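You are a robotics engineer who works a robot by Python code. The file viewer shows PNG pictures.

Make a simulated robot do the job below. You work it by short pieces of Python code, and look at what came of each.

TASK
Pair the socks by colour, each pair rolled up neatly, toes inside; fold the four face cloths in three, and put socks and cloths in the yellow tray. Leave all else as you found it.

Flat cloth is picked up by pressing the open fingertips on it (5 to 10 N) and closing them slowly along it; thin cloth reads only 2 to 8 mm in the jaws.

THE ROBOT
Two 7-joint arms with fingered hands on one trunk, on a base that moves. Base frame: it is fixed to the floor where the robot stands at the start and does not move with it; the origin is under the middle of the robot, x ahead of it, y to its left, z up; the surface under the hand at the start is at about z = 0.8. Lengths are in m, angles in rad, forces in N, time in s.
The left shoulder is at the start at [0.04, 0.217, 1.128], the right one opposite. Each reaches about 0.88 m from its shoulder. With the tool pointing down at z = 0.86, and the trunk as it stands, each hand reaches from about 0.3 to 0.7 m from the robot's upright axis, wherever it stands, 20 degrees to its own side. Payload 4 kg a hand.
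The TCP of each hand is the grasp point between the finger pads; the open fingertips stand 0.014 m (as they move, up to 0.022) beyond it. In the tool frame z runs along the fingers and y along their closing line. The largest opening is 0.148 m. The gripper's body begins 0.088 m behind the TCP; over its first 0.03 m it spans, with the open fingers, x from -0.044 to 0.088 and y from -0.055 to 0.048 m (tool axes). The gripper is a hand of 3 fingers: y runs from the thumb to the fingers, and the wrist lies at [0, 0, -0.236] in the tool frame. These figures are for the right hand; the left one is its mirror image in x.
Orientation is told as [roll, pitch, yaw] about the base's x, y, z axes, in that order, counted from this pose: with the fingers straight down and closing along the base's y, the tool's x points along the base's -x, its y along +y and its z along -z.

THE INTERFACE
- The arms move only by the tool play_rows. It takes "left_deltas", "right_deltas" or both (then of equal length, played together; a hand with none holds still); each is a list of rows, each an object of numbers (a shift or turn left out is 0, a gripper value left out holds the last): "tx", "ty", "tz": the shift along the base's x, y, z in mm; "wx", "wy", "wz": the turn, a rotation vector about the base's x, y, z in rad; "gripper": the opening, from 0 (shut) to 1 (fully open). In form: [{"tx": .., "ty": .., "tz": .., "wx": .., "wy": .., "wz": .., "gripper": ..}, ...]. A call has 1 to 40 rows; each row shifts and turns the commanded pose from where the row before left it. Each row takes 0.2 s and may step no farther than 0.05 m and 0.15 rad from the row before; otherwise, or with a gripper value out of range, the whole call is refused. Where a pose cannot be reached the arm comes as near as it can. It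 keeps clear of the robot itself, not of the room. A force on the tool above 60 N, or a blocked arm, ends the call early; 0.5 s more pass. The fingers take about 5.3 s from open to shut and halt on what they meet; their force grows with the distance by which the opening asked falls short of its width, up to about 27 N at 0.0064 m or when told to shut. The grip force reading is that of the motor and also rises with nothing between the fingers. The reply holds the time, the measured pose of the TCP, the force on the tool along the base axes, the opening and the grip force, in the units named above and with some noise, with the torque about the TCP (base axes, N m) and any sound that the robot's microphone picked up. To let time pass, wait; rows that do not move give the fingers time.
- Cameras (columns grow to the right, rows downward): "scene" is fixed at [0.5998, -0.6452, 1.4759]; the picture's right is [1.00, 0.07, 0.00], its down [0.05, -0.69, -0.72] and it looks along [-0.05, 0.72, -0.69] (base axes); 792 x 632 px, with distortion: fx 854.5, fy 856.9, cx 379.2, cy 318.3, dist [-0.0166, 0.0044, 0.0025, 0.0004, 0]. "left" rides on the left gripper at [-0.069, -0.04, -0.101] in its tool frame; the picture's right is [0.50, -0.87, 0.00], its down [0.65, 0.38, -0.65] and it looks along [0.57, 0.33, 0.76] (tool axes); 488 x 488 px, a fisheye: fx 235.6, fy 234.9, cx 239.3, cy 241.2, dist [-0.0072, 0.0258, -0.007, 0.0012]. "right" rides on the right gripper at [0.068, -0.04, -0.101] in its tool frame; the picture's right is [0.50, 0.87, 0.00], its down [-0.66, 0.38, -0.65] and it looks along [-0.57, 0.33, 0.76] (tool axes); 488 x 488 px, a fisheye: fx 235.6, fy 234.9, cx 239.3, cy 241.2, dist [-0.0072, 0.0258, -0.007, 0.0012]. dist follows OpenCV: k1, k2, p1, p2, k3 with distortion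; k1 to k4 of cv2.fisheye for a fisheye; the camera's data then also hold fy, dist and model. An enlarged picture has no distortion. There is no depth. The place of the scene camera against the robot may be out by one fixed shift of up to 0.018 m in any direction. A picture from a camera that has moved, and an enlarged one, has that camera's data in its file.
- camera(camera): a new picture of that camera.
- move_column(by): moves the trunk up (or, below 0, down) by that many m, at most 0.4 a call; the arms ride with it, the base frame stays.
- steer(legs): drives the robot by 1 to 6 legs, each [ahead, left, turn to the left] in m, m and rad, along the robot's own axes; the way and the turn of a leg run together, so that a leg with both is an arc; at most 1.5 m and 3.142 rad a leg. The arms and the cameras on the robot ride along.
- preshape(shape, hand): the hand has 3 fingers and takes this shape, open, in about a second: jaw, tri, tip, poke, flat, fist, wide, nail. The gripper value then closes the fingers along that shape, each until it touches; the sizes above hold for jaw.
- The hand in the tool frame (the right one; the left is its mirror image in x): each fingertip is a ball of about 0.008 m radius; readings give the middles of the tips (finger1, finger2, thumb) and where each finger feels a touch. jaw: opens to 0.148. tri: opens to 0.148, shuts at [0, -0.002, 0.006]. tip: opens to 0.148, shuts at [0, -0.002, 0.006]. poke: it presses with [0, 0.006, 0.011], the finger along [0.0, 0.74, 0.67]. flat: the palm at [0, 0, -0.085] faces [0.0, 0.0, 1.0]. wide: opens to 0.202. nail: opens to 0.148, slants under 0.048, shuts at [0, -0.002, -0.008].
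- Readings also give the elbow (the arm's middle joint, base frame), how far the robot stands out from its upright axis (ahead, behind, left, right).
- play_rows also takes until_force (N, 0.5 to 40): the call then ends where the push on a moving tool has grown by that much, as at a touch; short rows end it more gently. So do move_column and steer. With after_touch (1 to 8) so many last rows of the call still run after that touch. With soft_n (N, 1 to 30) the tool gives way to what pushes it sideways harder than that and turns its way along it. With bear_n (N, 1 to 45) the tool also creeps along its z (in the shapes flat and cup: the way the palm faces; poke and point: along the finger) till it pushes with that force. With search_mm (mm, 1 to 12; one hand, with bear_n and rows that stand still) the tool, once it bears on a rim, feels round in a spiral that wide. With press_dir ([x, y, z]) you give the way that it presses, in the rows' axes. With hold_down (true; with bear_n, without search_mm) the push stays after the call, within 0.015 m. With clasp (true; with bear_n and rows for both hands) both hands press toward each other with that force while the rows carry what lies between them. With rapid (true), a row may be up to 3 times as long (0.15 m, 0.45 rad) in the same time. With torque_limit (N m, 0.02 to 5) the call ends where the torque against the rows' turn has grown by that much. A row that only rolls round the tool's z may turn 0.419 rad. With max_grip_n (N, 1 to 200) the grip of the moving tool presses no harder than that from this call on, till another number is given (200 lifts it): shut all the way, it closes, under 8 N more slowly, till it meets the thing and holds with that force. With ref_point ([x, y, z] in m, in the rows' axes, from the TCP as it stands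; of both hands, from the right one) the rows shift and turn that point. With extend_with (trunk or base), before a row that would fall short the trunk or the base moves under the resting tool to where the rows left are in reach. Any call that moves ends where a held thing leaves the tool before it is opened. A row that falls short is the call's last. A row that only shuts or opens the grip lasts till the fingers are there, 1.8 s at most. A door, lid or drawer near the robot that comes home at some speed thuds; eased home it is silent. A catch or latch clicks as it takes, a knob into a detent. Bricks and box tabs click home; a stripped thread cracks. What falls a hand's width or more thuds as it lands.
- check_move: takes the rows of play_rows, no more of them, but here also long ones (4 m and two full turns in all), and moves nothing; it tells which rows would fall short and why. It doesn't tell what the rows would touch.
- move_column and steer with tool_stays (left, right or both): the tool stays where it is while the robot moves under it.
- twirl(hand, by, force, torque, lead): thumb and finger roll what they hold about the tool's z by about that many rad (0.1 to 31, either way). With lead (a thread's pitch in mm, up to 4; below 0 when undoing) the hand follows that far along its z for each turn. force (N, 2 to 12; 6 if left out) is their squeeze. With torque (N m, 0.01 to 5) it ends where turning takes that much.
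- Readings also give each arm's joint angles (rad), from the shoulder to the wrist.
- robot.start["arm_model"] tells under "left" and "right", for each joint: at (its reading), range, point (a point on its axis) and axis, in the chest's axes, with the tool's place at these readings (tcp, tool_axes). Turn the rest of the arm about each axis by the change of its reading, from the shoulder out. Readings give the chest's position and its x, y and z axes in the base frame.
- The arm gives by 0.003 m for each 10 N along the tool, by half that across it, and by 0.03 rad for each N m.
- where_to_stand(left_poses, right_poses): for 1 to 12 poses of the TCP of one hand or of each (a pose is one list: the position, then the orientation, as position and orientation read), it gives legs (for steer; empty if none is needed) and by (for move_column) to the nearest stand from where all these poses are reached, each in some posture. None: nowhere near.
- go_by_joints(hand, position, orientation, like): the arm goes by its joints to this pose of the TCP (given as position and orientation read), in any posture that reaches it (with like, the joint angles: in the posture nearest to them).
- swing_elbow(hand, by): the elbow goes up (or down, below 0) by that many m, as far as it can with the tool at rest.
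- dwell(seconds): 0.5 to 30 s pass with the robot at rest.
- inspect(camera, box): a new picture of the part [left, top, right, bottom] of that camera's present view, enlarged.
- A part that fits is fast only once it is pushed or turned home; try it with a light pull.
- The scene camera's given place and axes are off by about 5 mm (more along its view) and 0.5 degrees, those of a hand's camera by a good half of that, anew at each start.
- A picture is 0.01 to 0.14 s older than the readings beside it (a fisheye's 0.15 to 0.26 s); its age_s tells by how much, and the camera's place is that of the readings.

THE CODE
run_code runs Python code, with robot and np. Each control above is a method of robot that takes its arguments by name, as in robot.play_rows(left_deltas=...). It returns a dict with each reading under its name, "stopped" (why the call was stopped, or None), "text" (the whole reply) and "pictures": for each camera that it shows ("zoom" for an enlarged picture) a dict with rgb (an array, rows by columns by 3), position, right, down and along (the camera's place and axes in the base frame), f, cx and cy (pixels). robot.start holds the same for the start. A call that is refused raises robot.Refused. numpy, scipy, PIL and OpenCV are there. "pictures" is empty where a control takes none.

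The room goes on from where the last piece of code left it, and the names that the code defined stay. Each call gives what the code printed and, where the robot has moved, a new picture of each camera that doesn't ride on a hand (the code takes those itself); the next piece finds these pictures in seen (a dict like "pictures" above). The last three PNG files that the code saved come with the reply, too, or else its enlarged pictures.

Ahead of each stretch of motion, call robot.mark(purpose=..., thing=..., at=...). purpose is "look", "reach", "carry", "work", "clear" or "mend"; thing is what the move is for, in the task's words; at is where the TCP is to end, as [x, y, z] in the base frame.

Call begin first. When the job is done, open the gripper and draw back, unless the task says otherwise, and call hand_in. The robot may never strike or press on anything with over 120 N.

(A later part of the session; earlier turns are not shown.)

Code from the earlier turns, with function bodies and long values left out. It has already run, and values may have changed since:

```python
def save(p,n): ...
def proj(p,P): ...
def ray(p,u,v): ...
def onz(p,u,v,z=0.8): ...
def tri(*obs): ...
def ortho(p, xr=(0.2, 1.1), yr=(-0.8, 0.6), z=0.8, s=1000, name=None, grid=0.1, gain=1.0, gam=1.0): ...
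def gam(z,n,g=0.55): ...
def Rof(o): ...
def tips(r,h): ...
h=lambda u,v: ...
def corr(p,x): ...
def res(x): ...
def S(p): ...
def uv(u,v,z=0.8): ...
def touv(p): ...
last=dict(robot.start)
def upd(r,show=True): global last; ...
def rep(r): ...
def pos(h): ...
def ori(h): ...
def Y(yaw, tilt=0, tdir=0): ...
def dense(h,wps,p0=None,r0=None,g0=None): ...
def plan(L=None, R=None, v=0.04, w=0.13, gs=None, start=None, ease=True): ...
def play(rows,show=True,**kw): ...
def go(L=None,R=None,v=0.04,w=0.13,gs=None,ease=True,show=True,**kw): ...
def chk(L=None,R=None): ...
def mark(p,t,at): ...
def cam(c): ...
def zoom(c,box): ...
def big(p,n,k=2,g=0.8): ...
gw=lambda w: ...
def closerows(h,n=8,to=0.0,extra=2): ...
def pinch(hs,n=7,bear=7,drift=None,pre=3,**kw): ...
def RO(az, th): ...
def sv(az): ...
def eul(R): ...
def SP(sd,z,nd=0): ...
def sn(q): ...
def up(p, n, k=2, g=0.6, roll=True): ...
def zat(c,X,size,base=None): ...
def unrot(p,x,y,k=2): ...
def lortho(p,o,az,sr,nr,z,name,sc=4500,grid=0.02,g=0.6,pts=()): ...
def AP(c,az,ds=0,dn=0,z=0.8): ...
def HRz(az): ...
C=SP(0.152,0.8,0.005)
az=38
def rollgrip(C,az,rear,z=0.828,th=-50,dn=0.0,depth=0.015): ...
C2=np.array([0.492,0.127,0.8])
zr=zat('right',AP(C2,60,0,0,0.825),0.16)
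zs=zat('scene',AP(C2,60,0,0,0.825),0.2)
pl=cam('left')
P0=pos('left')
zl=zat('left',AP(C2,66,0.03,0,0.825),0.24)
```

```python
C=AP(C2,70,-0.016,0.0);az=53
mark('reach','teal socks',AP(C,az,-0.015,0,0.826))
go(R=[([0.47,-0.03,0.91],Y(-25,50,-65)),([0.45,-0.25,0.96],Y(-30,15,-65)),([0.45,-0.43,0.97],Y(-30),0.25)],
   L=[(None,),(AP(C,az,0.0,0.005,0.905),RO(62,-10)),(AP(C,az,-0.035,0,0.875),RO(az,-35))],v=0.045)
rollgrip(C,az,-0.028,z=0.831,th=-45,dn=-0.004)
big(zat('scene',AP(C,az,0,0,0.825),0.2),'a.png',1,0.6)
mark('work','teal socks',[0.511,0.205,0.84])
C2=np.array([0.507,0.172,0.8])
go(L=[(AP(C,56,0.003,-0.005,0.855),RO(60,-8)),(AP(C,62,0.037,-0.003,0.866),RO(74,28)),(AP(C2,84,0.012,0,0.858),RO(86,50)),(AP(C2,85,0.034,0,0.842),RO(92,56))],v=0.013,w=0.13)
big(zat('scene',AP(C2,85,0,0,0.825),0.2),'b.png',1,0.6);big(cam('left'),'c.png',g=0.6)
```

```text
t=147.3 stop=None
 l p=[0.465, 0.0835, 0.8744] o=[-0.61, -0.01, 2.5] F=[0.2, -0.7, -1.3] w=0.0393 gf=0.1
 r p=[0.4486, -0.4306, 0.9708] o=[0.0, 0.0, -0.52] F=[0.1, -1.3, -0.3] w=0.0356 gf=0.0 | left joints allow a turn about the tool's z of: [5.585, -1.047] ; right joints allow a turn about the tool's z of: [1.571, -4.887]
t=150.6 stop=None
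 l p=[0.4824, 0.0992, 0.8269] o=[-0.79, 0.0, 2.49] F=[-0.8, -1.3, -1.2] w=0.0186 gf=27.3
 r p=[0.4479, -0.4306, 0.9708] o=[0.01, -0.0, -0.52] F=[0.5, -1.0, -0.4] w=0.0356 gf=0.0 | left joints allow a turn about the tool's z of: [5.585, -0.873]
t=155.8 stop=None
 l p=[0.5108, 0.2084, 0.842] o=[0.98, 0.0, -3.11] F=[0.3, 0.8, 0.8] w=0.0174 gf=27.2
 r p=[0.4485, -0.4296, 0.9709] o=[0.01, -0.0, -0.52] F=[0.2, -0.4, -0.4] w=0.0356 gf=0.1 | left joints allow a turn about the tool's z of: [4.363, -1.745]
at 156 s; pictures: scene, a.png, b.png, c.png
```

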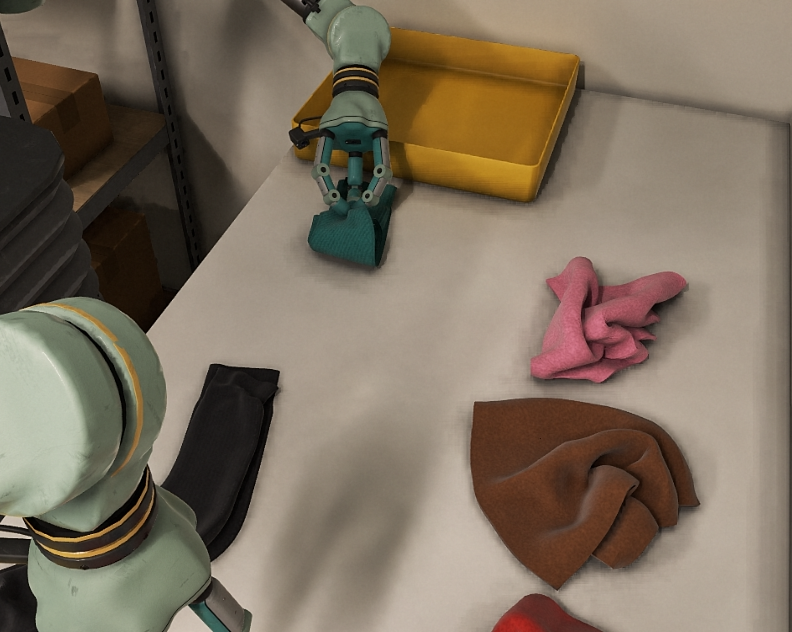

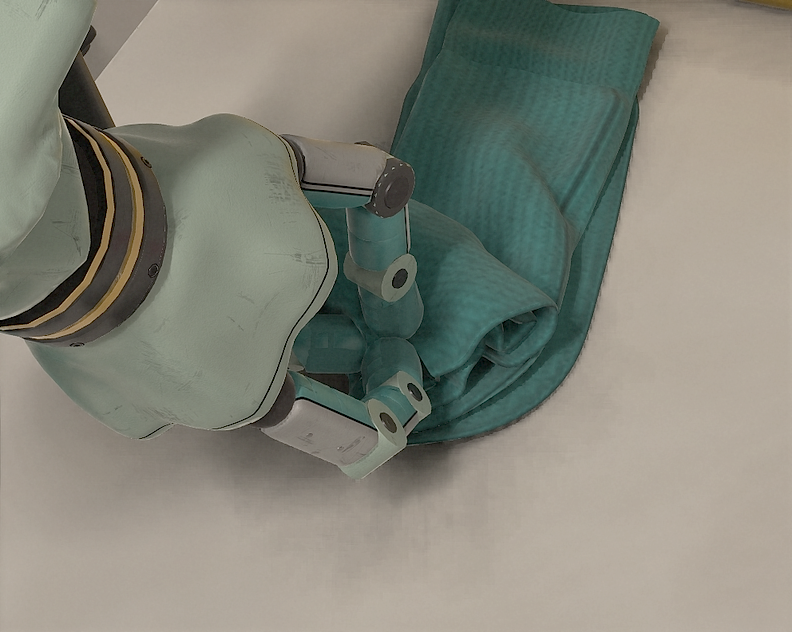

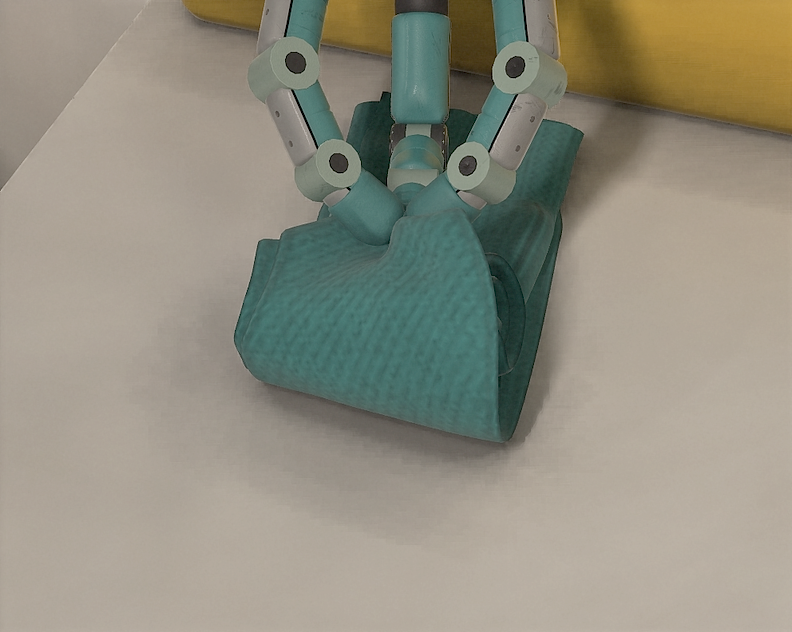

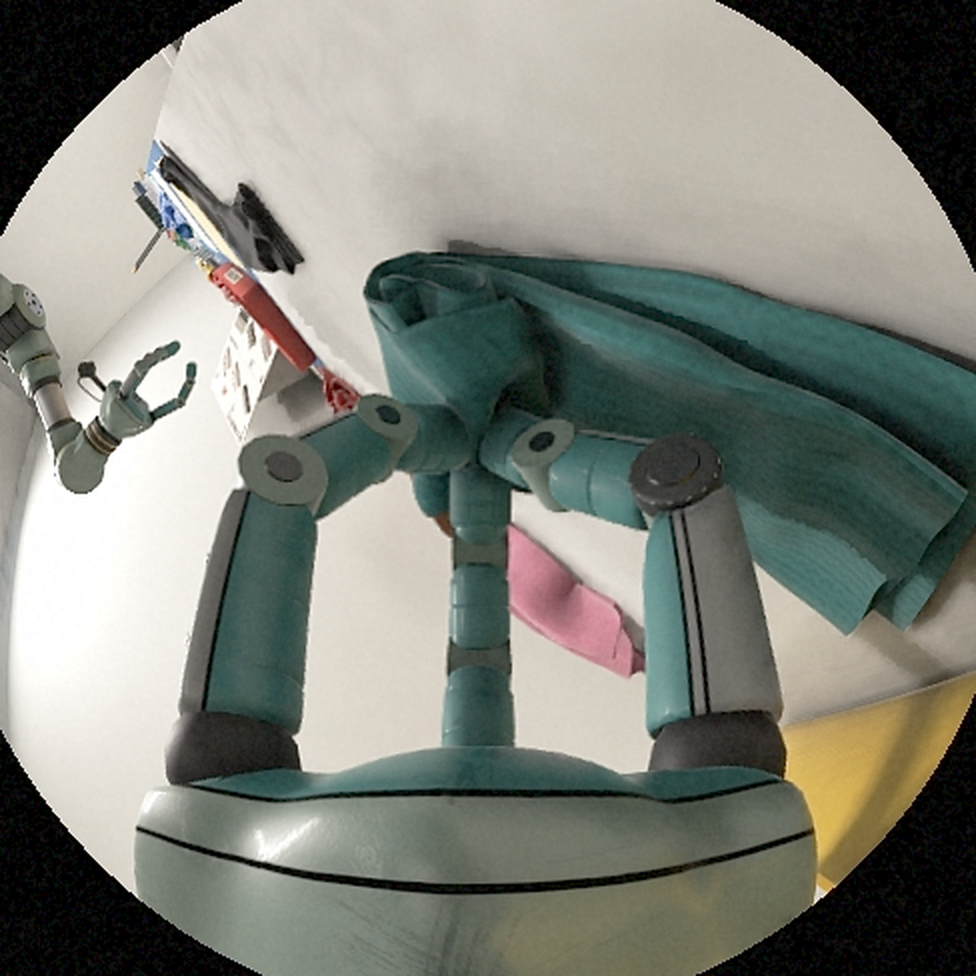

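```python
def rollrelease(az,C,fw=0.022,upz=0.028,th=46,back=True):
    P0=pos('left')
    mark('reach','socks',AP(C,az,-0.02,0,0.9))
    go(L=[(P0+0.004*sv(az)+[0,0,0.006],None,gw(0.018))],v=0.004,gs=0.05,ease=False,show=False)
    go(L=[(P0+fw*sv(az)+[0,0,upz],RO(az,th)),(AP(C,az,0.015,0.0,0.915),RO(az,5),gw(0.04)),(AP(C,az,-0.025,0.0,0.90),RO(az,-22))],v=0.02)
rollrelease(86,C2)
zl=zat('left',AP(C2,85,0.03,0,0.825),0.24)
lortho(zl,C2,85,(-0.08,0.18),(-0.09,0.09),0.825,'a.png',sc=3500)
big(zat('scene',AP(C2,85,0,0,0.825),0.2),'b.png',1,0.6)
zr=zat('right',[0.70,-0.42,0.82],0.36);big(zr,'c.png',g=0.8)
```

```text
t=162.4 stop=None
 l p=[0.5051, 0.1469, 0.8997] o=[-0.38, 0.0, 3.07] F=[0.4, -0.8, -1.2] w=0.0398 gf=0.1
 r p=[0.4482, -0.4305, 0.9707] o=[0.01, -0.0, -0.52] F=[0.1, -0.5, -0.4] w=0.0356 gf=0.1 | left joints allow a turn about the tool's z of: [5.411, -1.222]
at 162 s; pictures: scene, a.png, b.png, c.png
```

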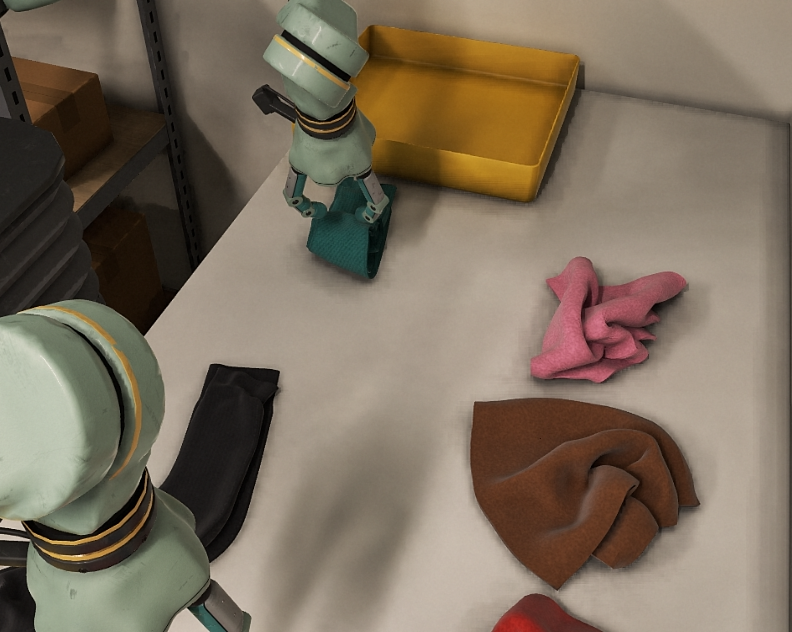

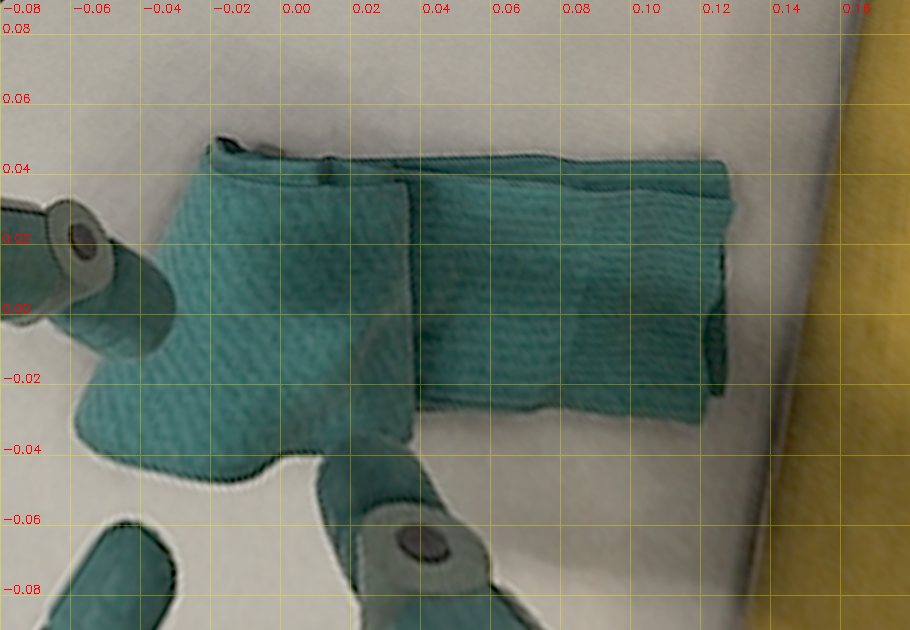

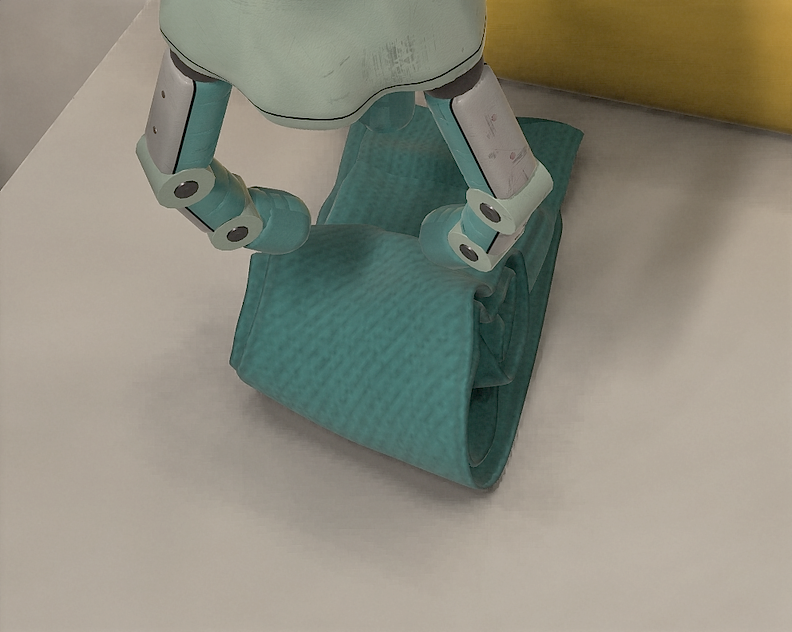

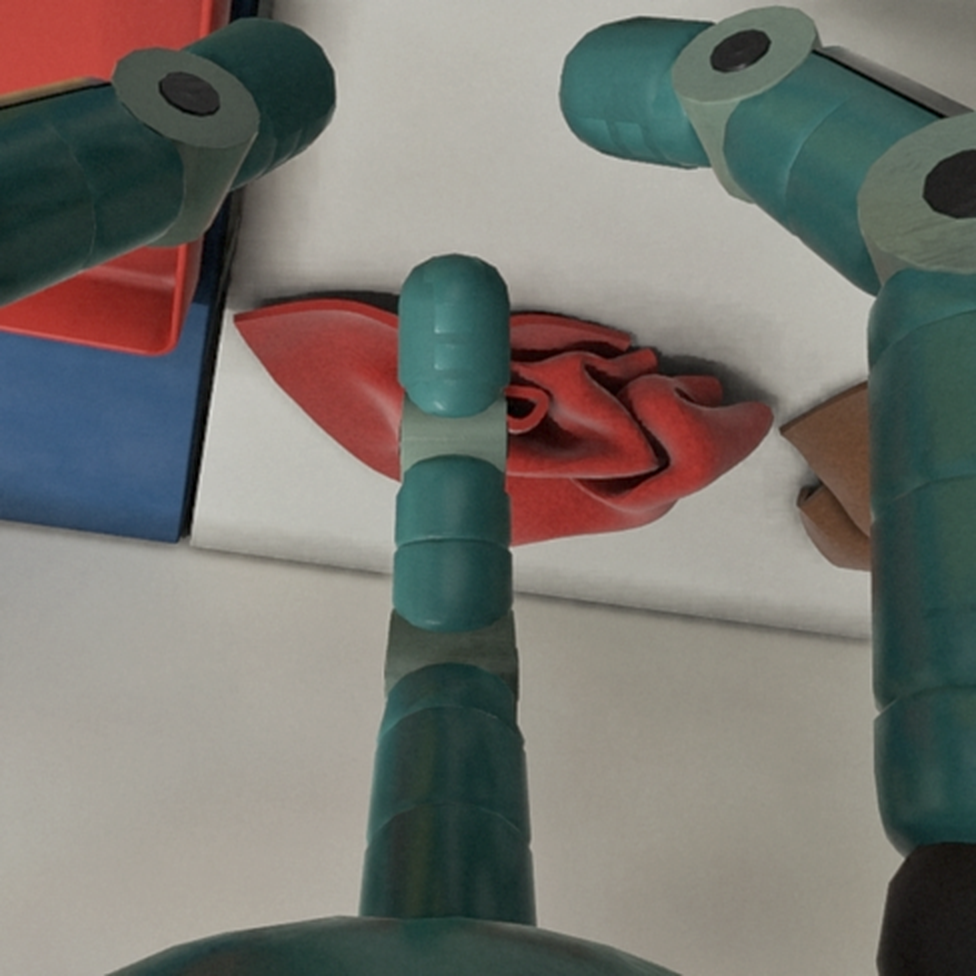

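```python
C=AP(C2,85,-0.005,-0.002);az=74
rollgrip(C,az,-0.036,z=0.829,th=-45,dn=-0.003,depth=0.018)
big(zat('scene',AP(C,az,0,0,0.825),0.2),'a.png',1,0.6)
mark('work','teal socks',[0.50,0.14,0.84])
D=-0.125*sv(86)
P0=pos('left')
go(L=[(P0+D+[0,0,-0.003],RO(78,-42))],v=0.025,show=False)
C=C+D;C3=AP(C2,85,0.068,0.002)+D
go(L=[(AP(C,80,0.0,-0.003,0.862),RO(80,-8)),(AP(C,83,0.045,-0.002,0.876),RO(85,28)),(AP(C3,85,0.012,0,0.866),RO(88,50)),(AP(C3,85,0.038,0,0.844),RO(89,56))],v=0.014,w=0.13)
big(zat('scene',AP(C3,85,0,0,0.825),0.2),'b.png',1,0.6);big(cam('left'),'c.png',g=0.6)
```

```text
t=167.1 stop=None
 l p=[0.5062, 0.1486, 0.8256] o=[-0.78, -0.0, 2.86] F=[-0.5, -2.2, -2.0] w=0.0126 gf=26.8
 r p=[0.4482, -0.431, 0.9705] o=[0.01, -0.0, -0.52] F=[0.4, -0.1, -0.4] w=0.0356 gf=0.0 | left joints allow a turn about the tool's z of: [5.411, -1.047]
t=173.8 stop=None
 l p=[0.505, 0.153, 0.8444] o=[0.98, -0.0, 3.13] F=[1.1, 1.0, 1.8] w=0.0126 gf=26.7
 r p=[0.4485, -0.4297, 0.9709] o=[0.01, -0.0, -0.52] F=[0.5, -0.3, -0.7] w=0.0356 gf=0.0 | left joints allow a turn about the tool's z of: [4.538, -1.571]
at 177 s; pictures: scene, a.png, b.png, c.png
```

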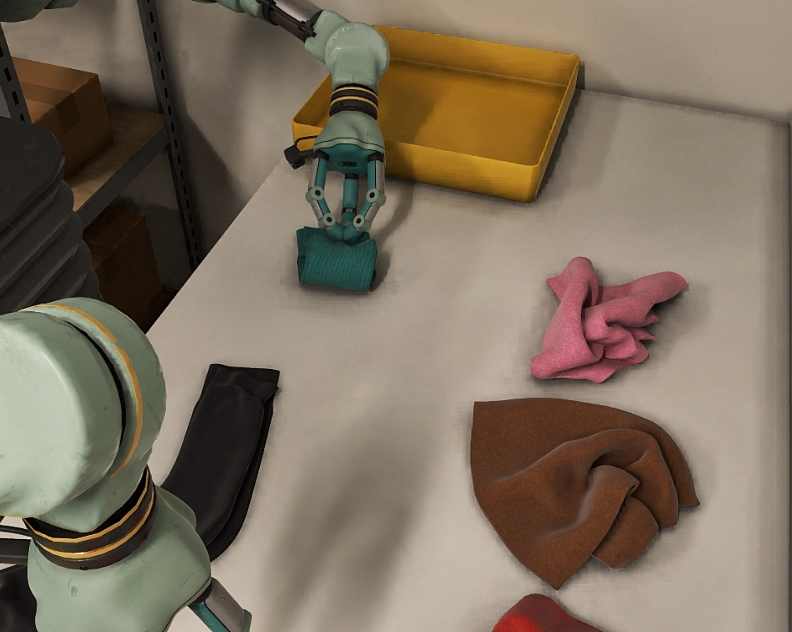

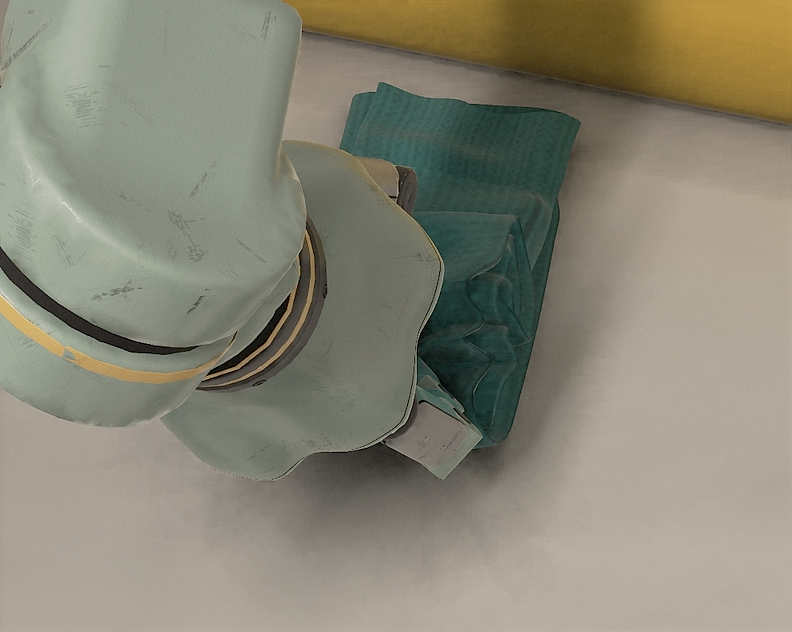

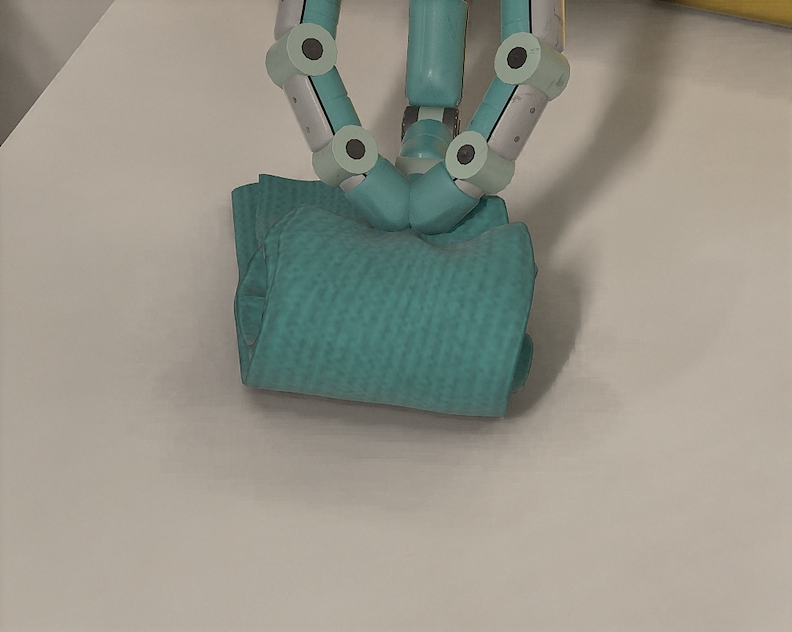

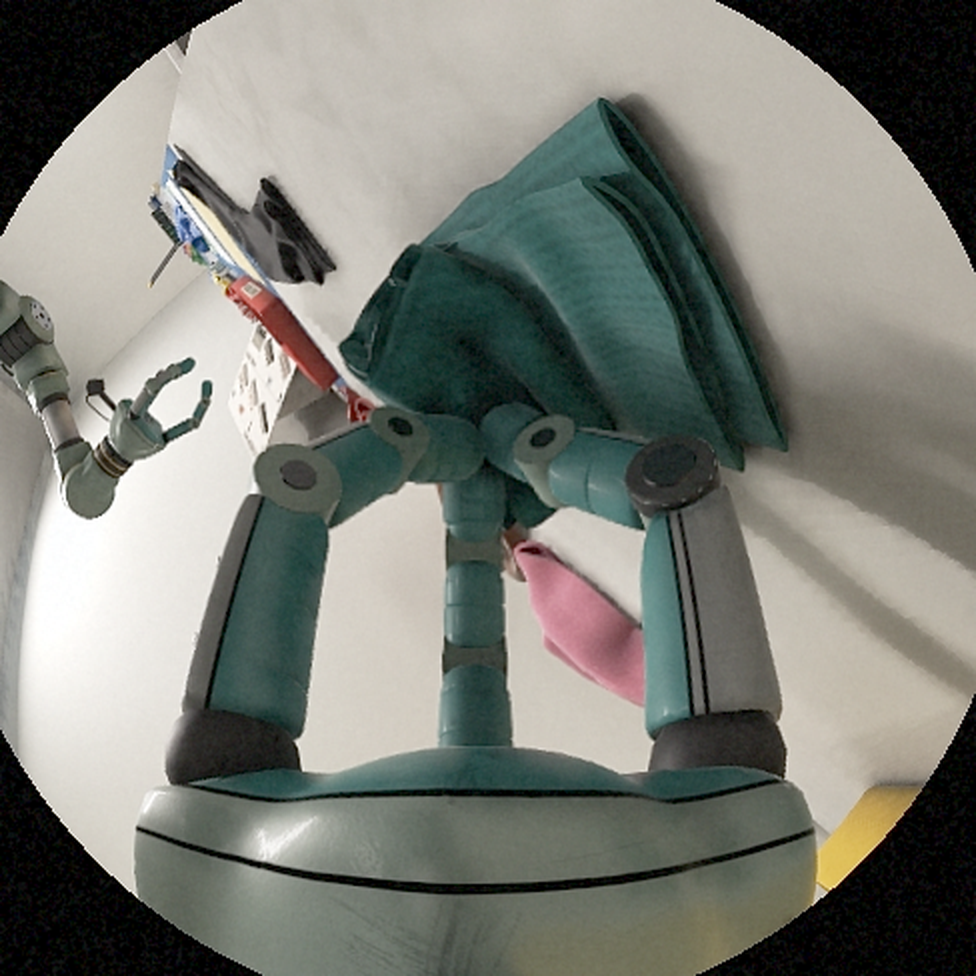

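```python
rollrelease(87,C3)
zl=zat('left',AP(C3,85,0.03,0,0.825),0.24)
lortho(zl,C3,85,(-0.08,0.18),(-0.09,0.09),0.825,'a.png',sc=3500)
big(zat('scene',AP(C3,85,0,0,0.825),0.2),'b.png',1,0.6)
```

```text
t=182.4 stop=None
 l p=[0.5018, 0.0906, 0.8992] o=[-0.38, -0.0, 3.09] F=[0.2, -1.4, -1.1] w=0.0370 gf=0.0
 r p=[0.4482, -0.4308, 0.9706] o=[0.01, -0.0, -0.52] F=[0.1, -0.6, -0.8] w=0.0356 gf=0.1 | left joints allow a turn about the tool's z of: [5.411, -1.047]
at 182 s; pictures: scene, a.png, b.png
```

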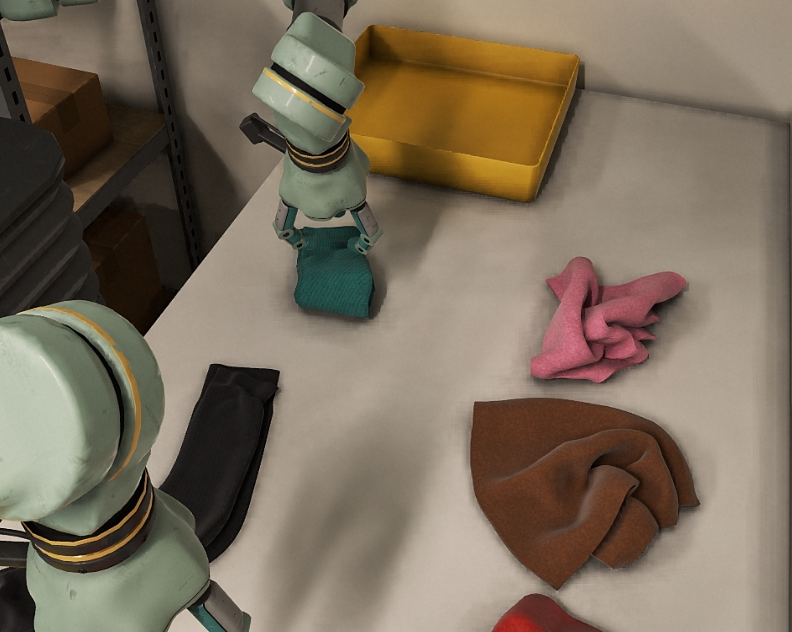

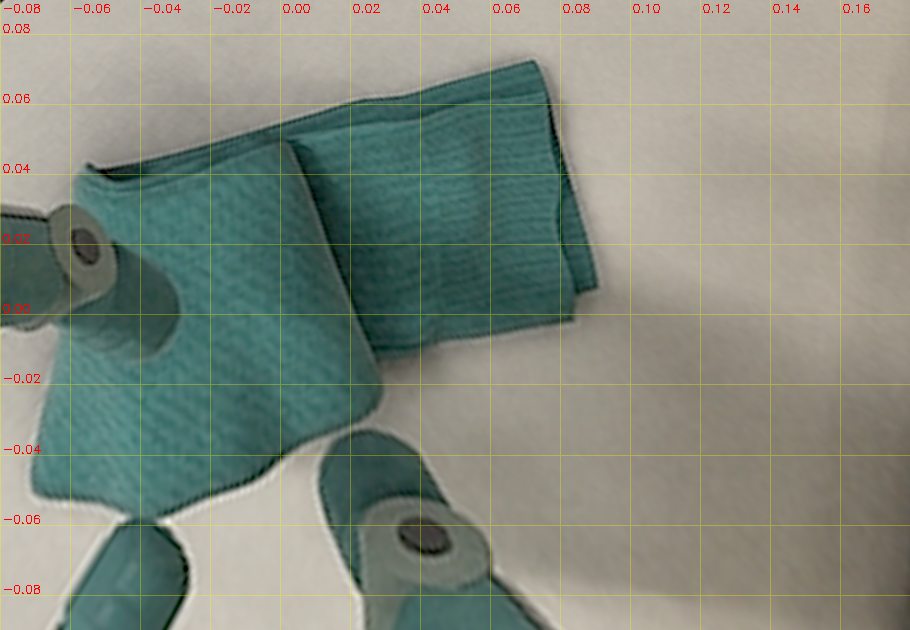

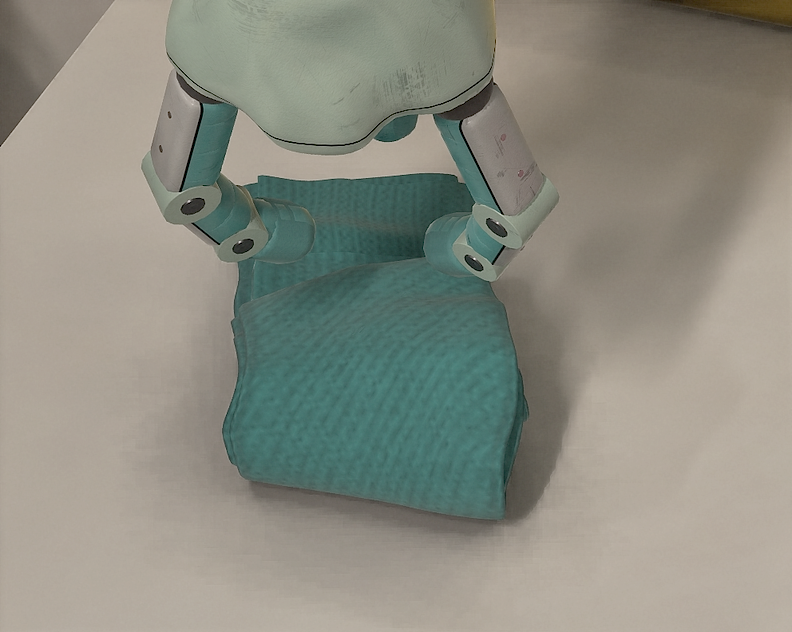

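```python
C=AP(C3,85,-0.025,-0.002);az=88
rollgrip(C,az,-0.039,z=0.828,th=-48,dn=0.0,depth=0.018)
mark('work','teal socks',AP(C,95,0.125,0,0.838))
go(L=[(AP(C,92,0.0,0,0.858),RO(90,-12)),(AP(C,95,0.048,0,0.876),RO(93,26)),(AP(C,96,0.098,0,0.866),RO(96,50)),(AP(C,96,0.128,0,0.838),RO(97,56))],v=0.014,w=0.13)
C4=AP(C,96,0.09,0)
big(zat('scene',AP(C4,85,0,0,0.825),0.2),'b.png',1,0.6);big(cam('left'),'c.png',g=0.6)
```

```text
t=187.4 stop=None
 l p=[0.5017, 0.0683, 0.8246] o=[-0.84, 0.0, 3.1] F=[0.8, -2.9, -2.3] w=0.0200 gf=27.3
 r p=[0.4481, -0.4312, 0.9704] o=[0.01, -0.0, -0.52] F=[0.0, -0.1, 0.0] w=0.0356 gf=0.0 | left joints allow a turn about the tool's z of: [5.411, -1.047]
t=192.9 stop=None
 l p=[0.4883, 0.2183, 0.8383] o=[0.98, -0.0, -3.02] F=[0.0, 2.0, 1.1] w=0.0186 gf=27.3
 r p=[0.4485, -0.4295, 0.9709] o=[0.01, -0.0, -0.52] F=[0.3, -0.7, -0.1] w=0.0356 gf=0.0 | left joints allow a turn about the tool's z of: [4.363, -1.571]
at 193 s; pictures: scene, b.png, c.png
```

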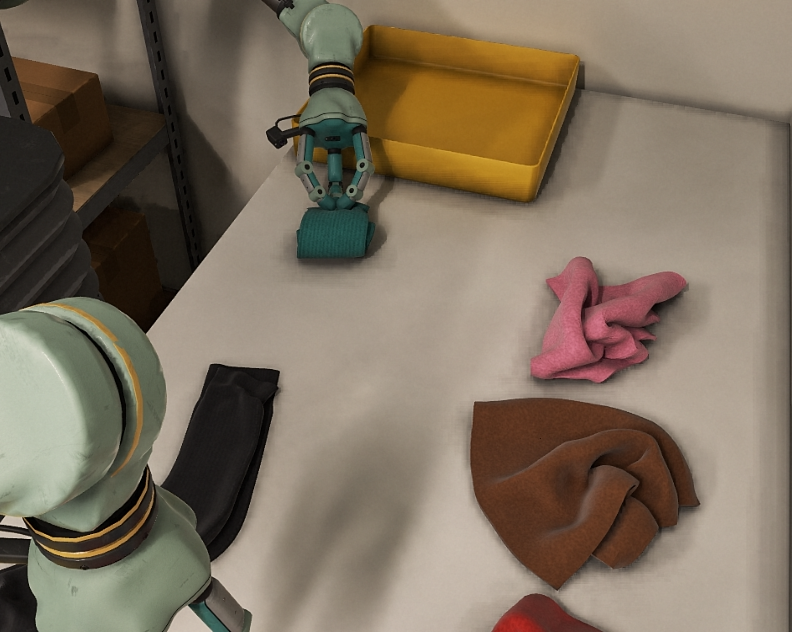

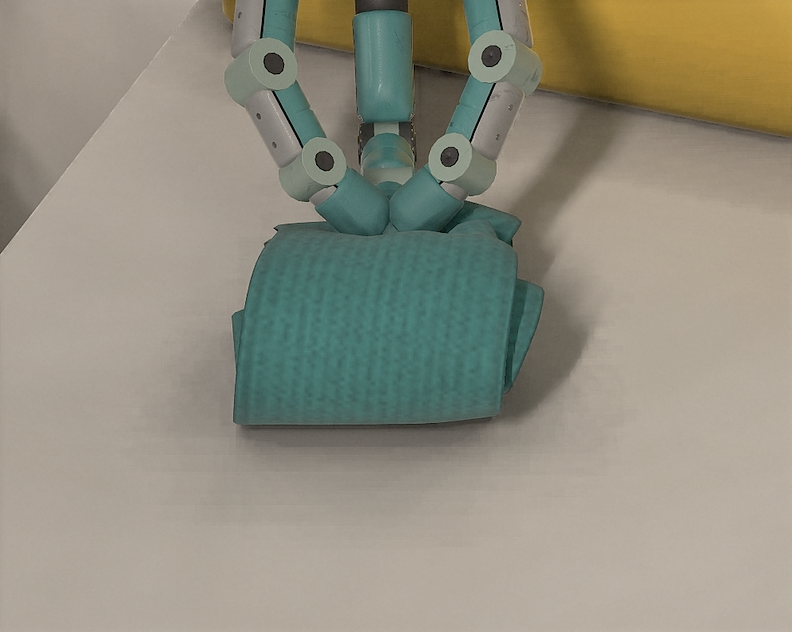

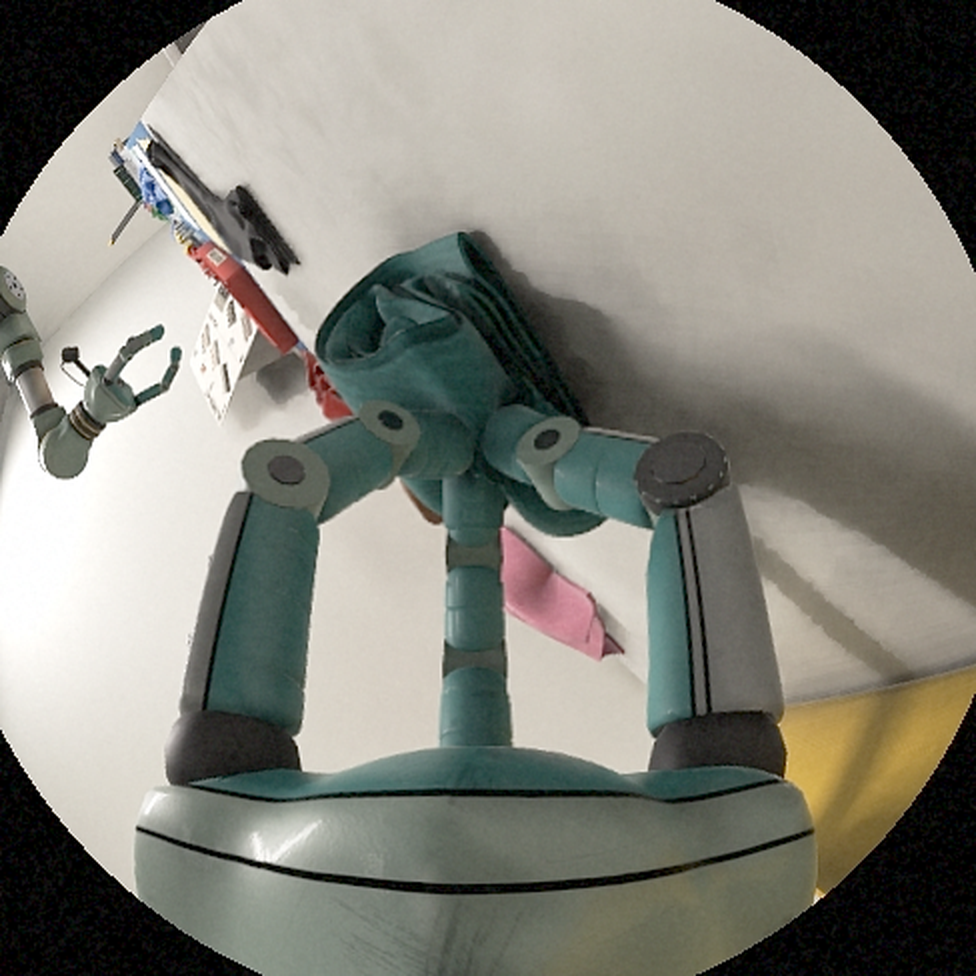

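```python
P0=pos('left');az=96
mark('reach','teal socks',AP(C4,az,0,0,0.9))
go(L=[(P0+0.004*sv(az)+[0,0,0.006],None,gw(0.018))],v=0.004,gs=0.05,ease=False,show=False)
go(L=[(P0+0.018*sv(az)+[0,0,0.028],RO(az,44)),(AP(C4,az,0.015,0.0,0.912),RO(az,12),gw(0.06)),(AP(C4,az,-0.01,0.0,0.905),RO(az,0),gw(0.09))],v=0.02,gs=0.04)
zl=zat('left',AP(C4,az,0.0,0,0.825),0.2)
lortho(zl,C4,az,(-0.1,0.1),(-0.09,0.09),0.825,'a.png',sc=4000)
big(zat('scene',AP(C4,85,0,0,0.825),0.2),'b.png',1,0.6)
up(zat('left',AP(C4,az,0.0,0.02,0.825),0.11),'c.png')
```

```text
t=199.1 stop=None
 l p=[0.4932, 0.1695, 0.9053] o=[0.0, 0.0, -3.04] F=[0.6, -0.9, 0.8] w=0.0902 gf=0.2
 r p=[0.4484, -0.4302, 0.9707] o=[0.01, -0.0, -0.52] F=[0.3, -0.6, 0.0] w=0.0356 gf=0.1 | left joints allow a turn about the tool's z of: [5.411, -1.222]
at 199 s; pictures: scene, a.png, b.png, c.png
```

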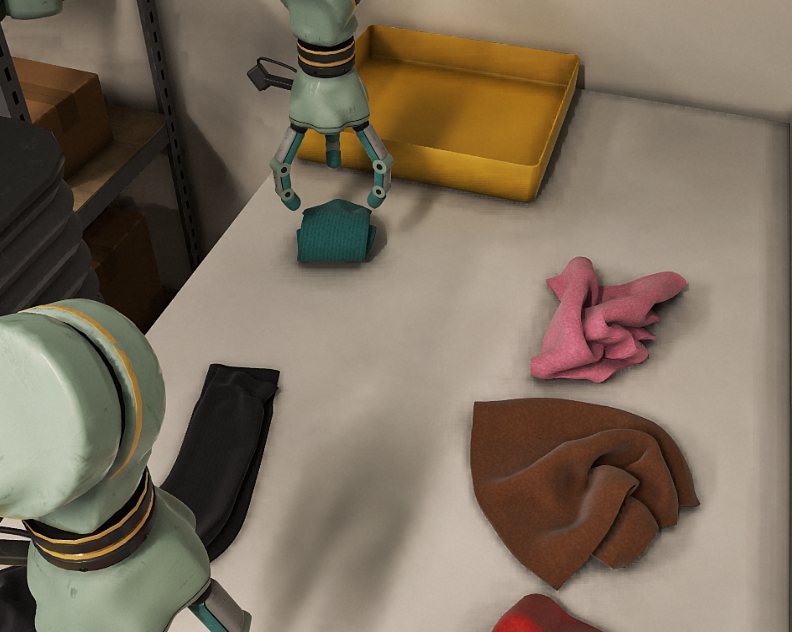

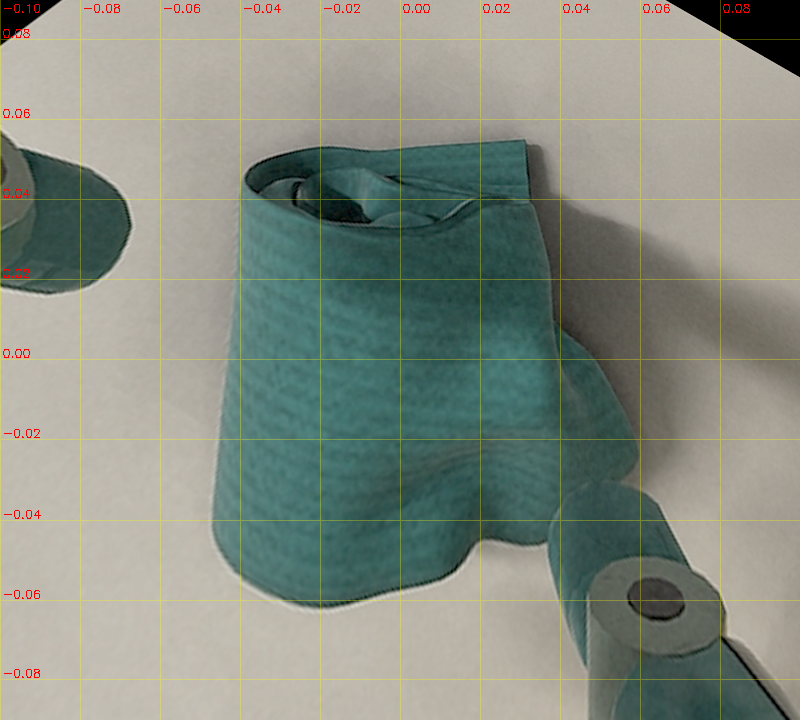

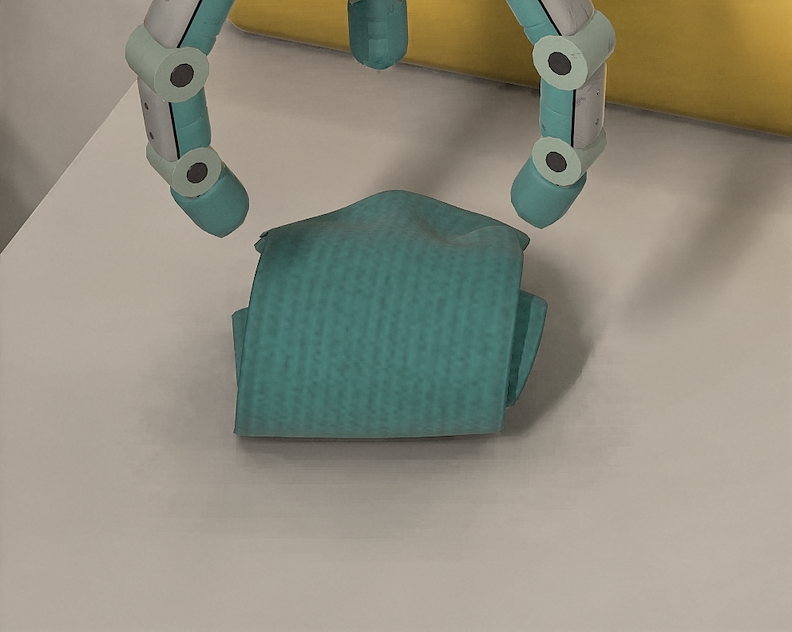

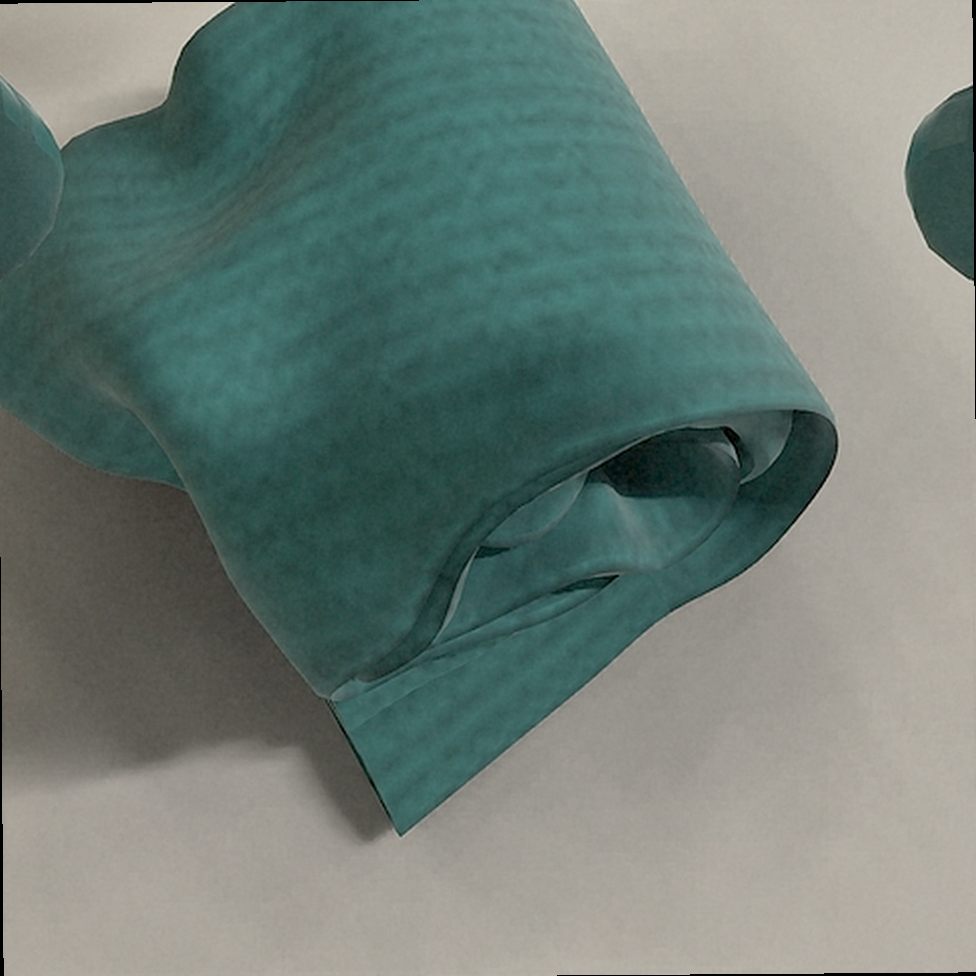

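```python
az=94
tray1=uv(0.572,0.555,0.822);RT1=Y(75+90,10,200)
chk(L=[(AP(C4,az,-0.02,-0.003,0.816),),(AP(C4,az,-0.02,-0.003,0.95),),(tray1+[0,0,0.12],RT1),(tray1,)])
mark('reach','teal socks',AP(C4,az,-0.02,-0.003,0.816))
go(L=[(AP(C4,az,-0.014,-0.003,0.875),RO(az,0),gw(0.118)),(AP(C4,az,-0.014,-0.003,0.8165),)],v=0.015,gs=0.04,show=False)
big(zat('scene',AP(C4,85,0,0,0.825),0.2),'a.png',1,0.6)
go(L=[(AP(C4,az,-0.026,-0.003,0.8165),None,gw(0.075)),(AP(C4,az,-0.026,-0.003,0.8165),None,gw(0.045))],v=0.004,gs=0.035,ease=False)
big(zat('scene',AP(C4,85,0,0,0.825),0.2),'b.png',1,0.6);big(cam('left'),'c.png',g=0.6)
```

```text
every row is in reach
left fingertips at the last pose, as now bent (base frame): [[0.648, 0.373, 0.807], [0.736, 0.348, 0.82], [0.712, 0.437, 0.822]]
t=208.2 stop=None
 l p=[0.497, 0.1544, 0.8165] o=[0.0, -0.0, -3.08] F=[0.3, 0.1, -0.3] w=0.0323 gf=0.6
 r p=[0.4483, -0.4302, 0.9708] o=[0.01, -0.0, -0.52] F=[0.4, -0.4, 0.0] w=0.0356 gf=0.0 | left joints allow a turn about the tool's z of: [5.585, -1.047]
at 209 s; pictures: scene, a.png, b.png, c.png
```

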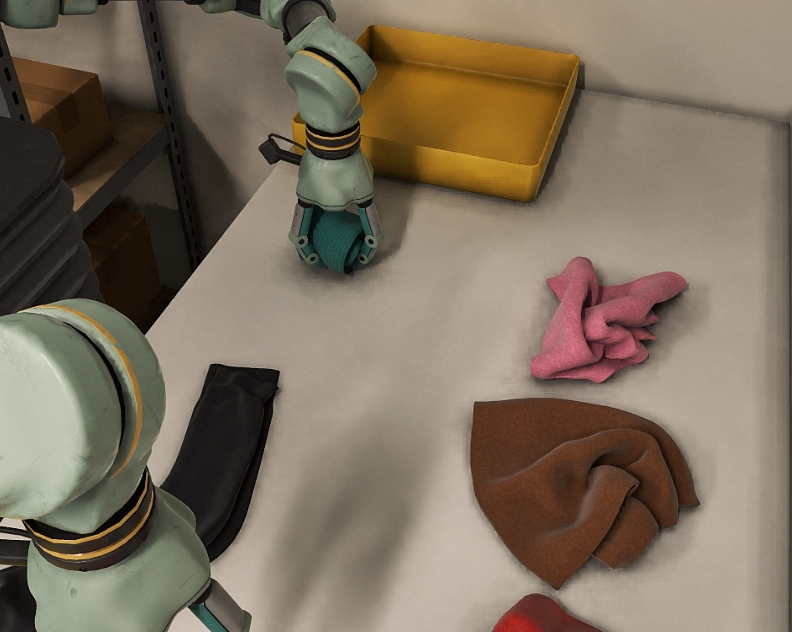

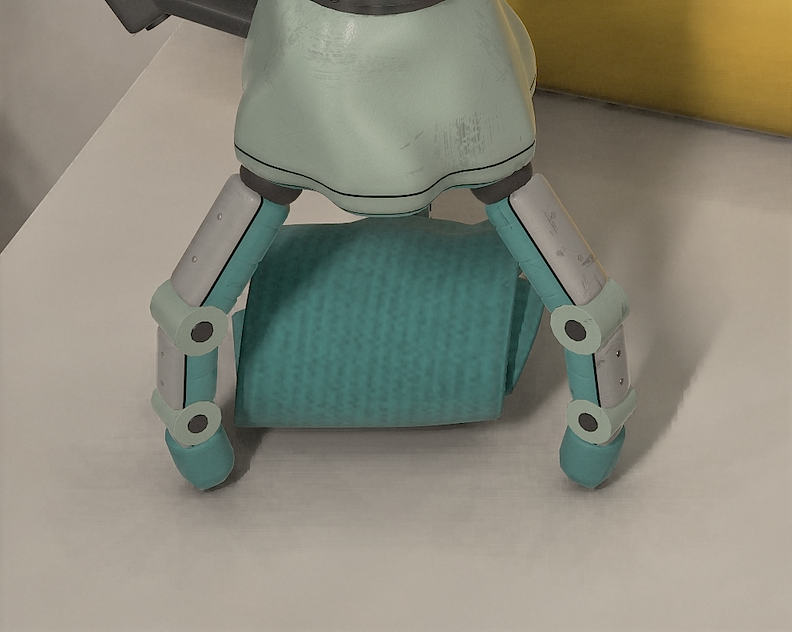

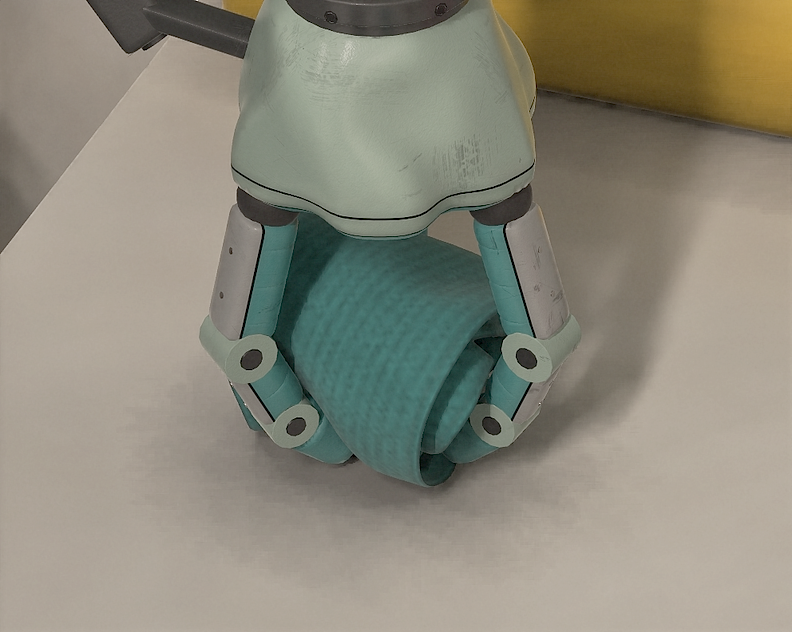

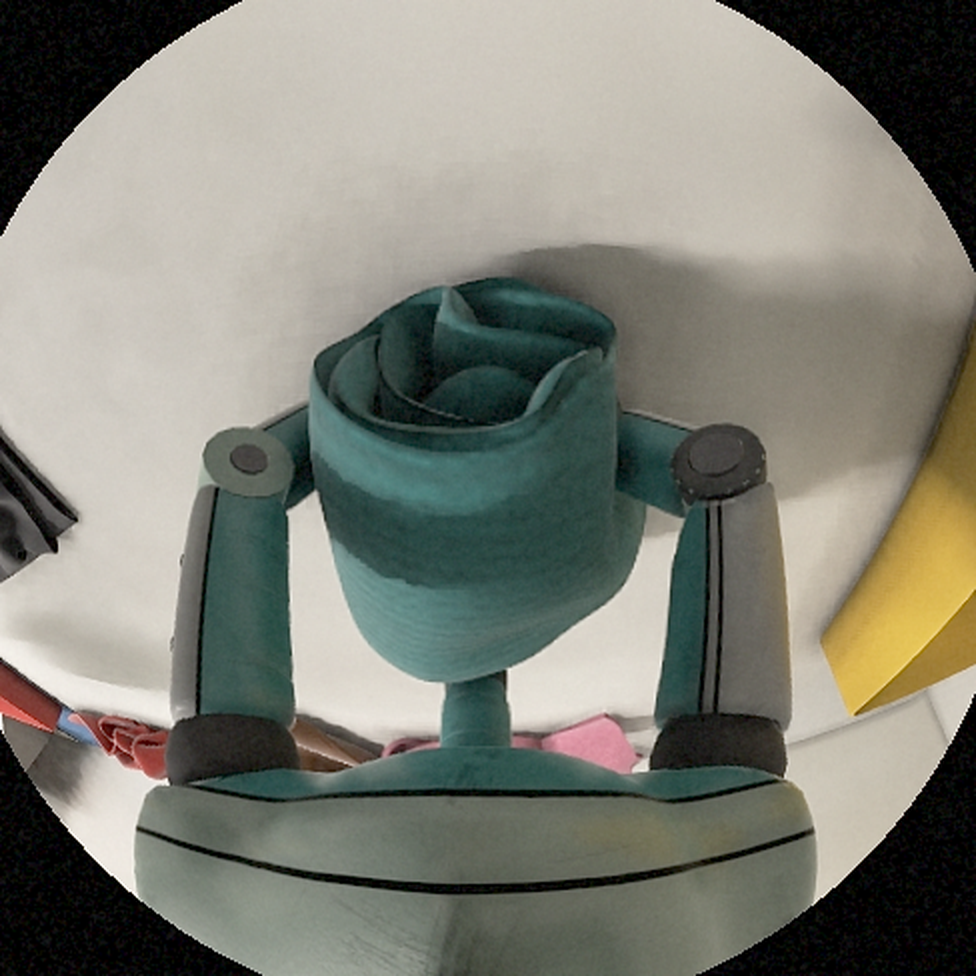

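```python
mark('carry','teal socks',tray1)
print(last['left_fingertips'])
P0=pos('left')
go(L=[(P0+[0.003,0.003,0.03],),(P0+[0.03,0.03,0.10],)],v=[0.01,0.02])
big(zat('scene',pos('left'),0.2),'b.png',1,0.6);big(cam('left'),'c.png',g=0.6);up(zat('right',pos('left'),0.25),'a.png')
```

```text
[[-0.0158, 0.0097, 0.0039], [0.0164, 0.009, 0.0044], [-0.0003, -0.0217, 0.0042]]
t=210.8 stop=None
 l p=[0.5276, 0.1844, 0.9165] o=[0.0, -0.0, -3.08] F=[0.0, -0.5, -0.8] w=0.0316 gf=1.1
 r p=[0.4484, -0.43, 0.9708] o=[0.01, -0.0, -0.52] F=[0.5, -0.5, 0.4] w=0.0356 gf=0.1 | left joints allow a turn about the tool's z of: [5.236, -1.222]
at 211 s; pictures: scene, b.png, c.png, a.png
```

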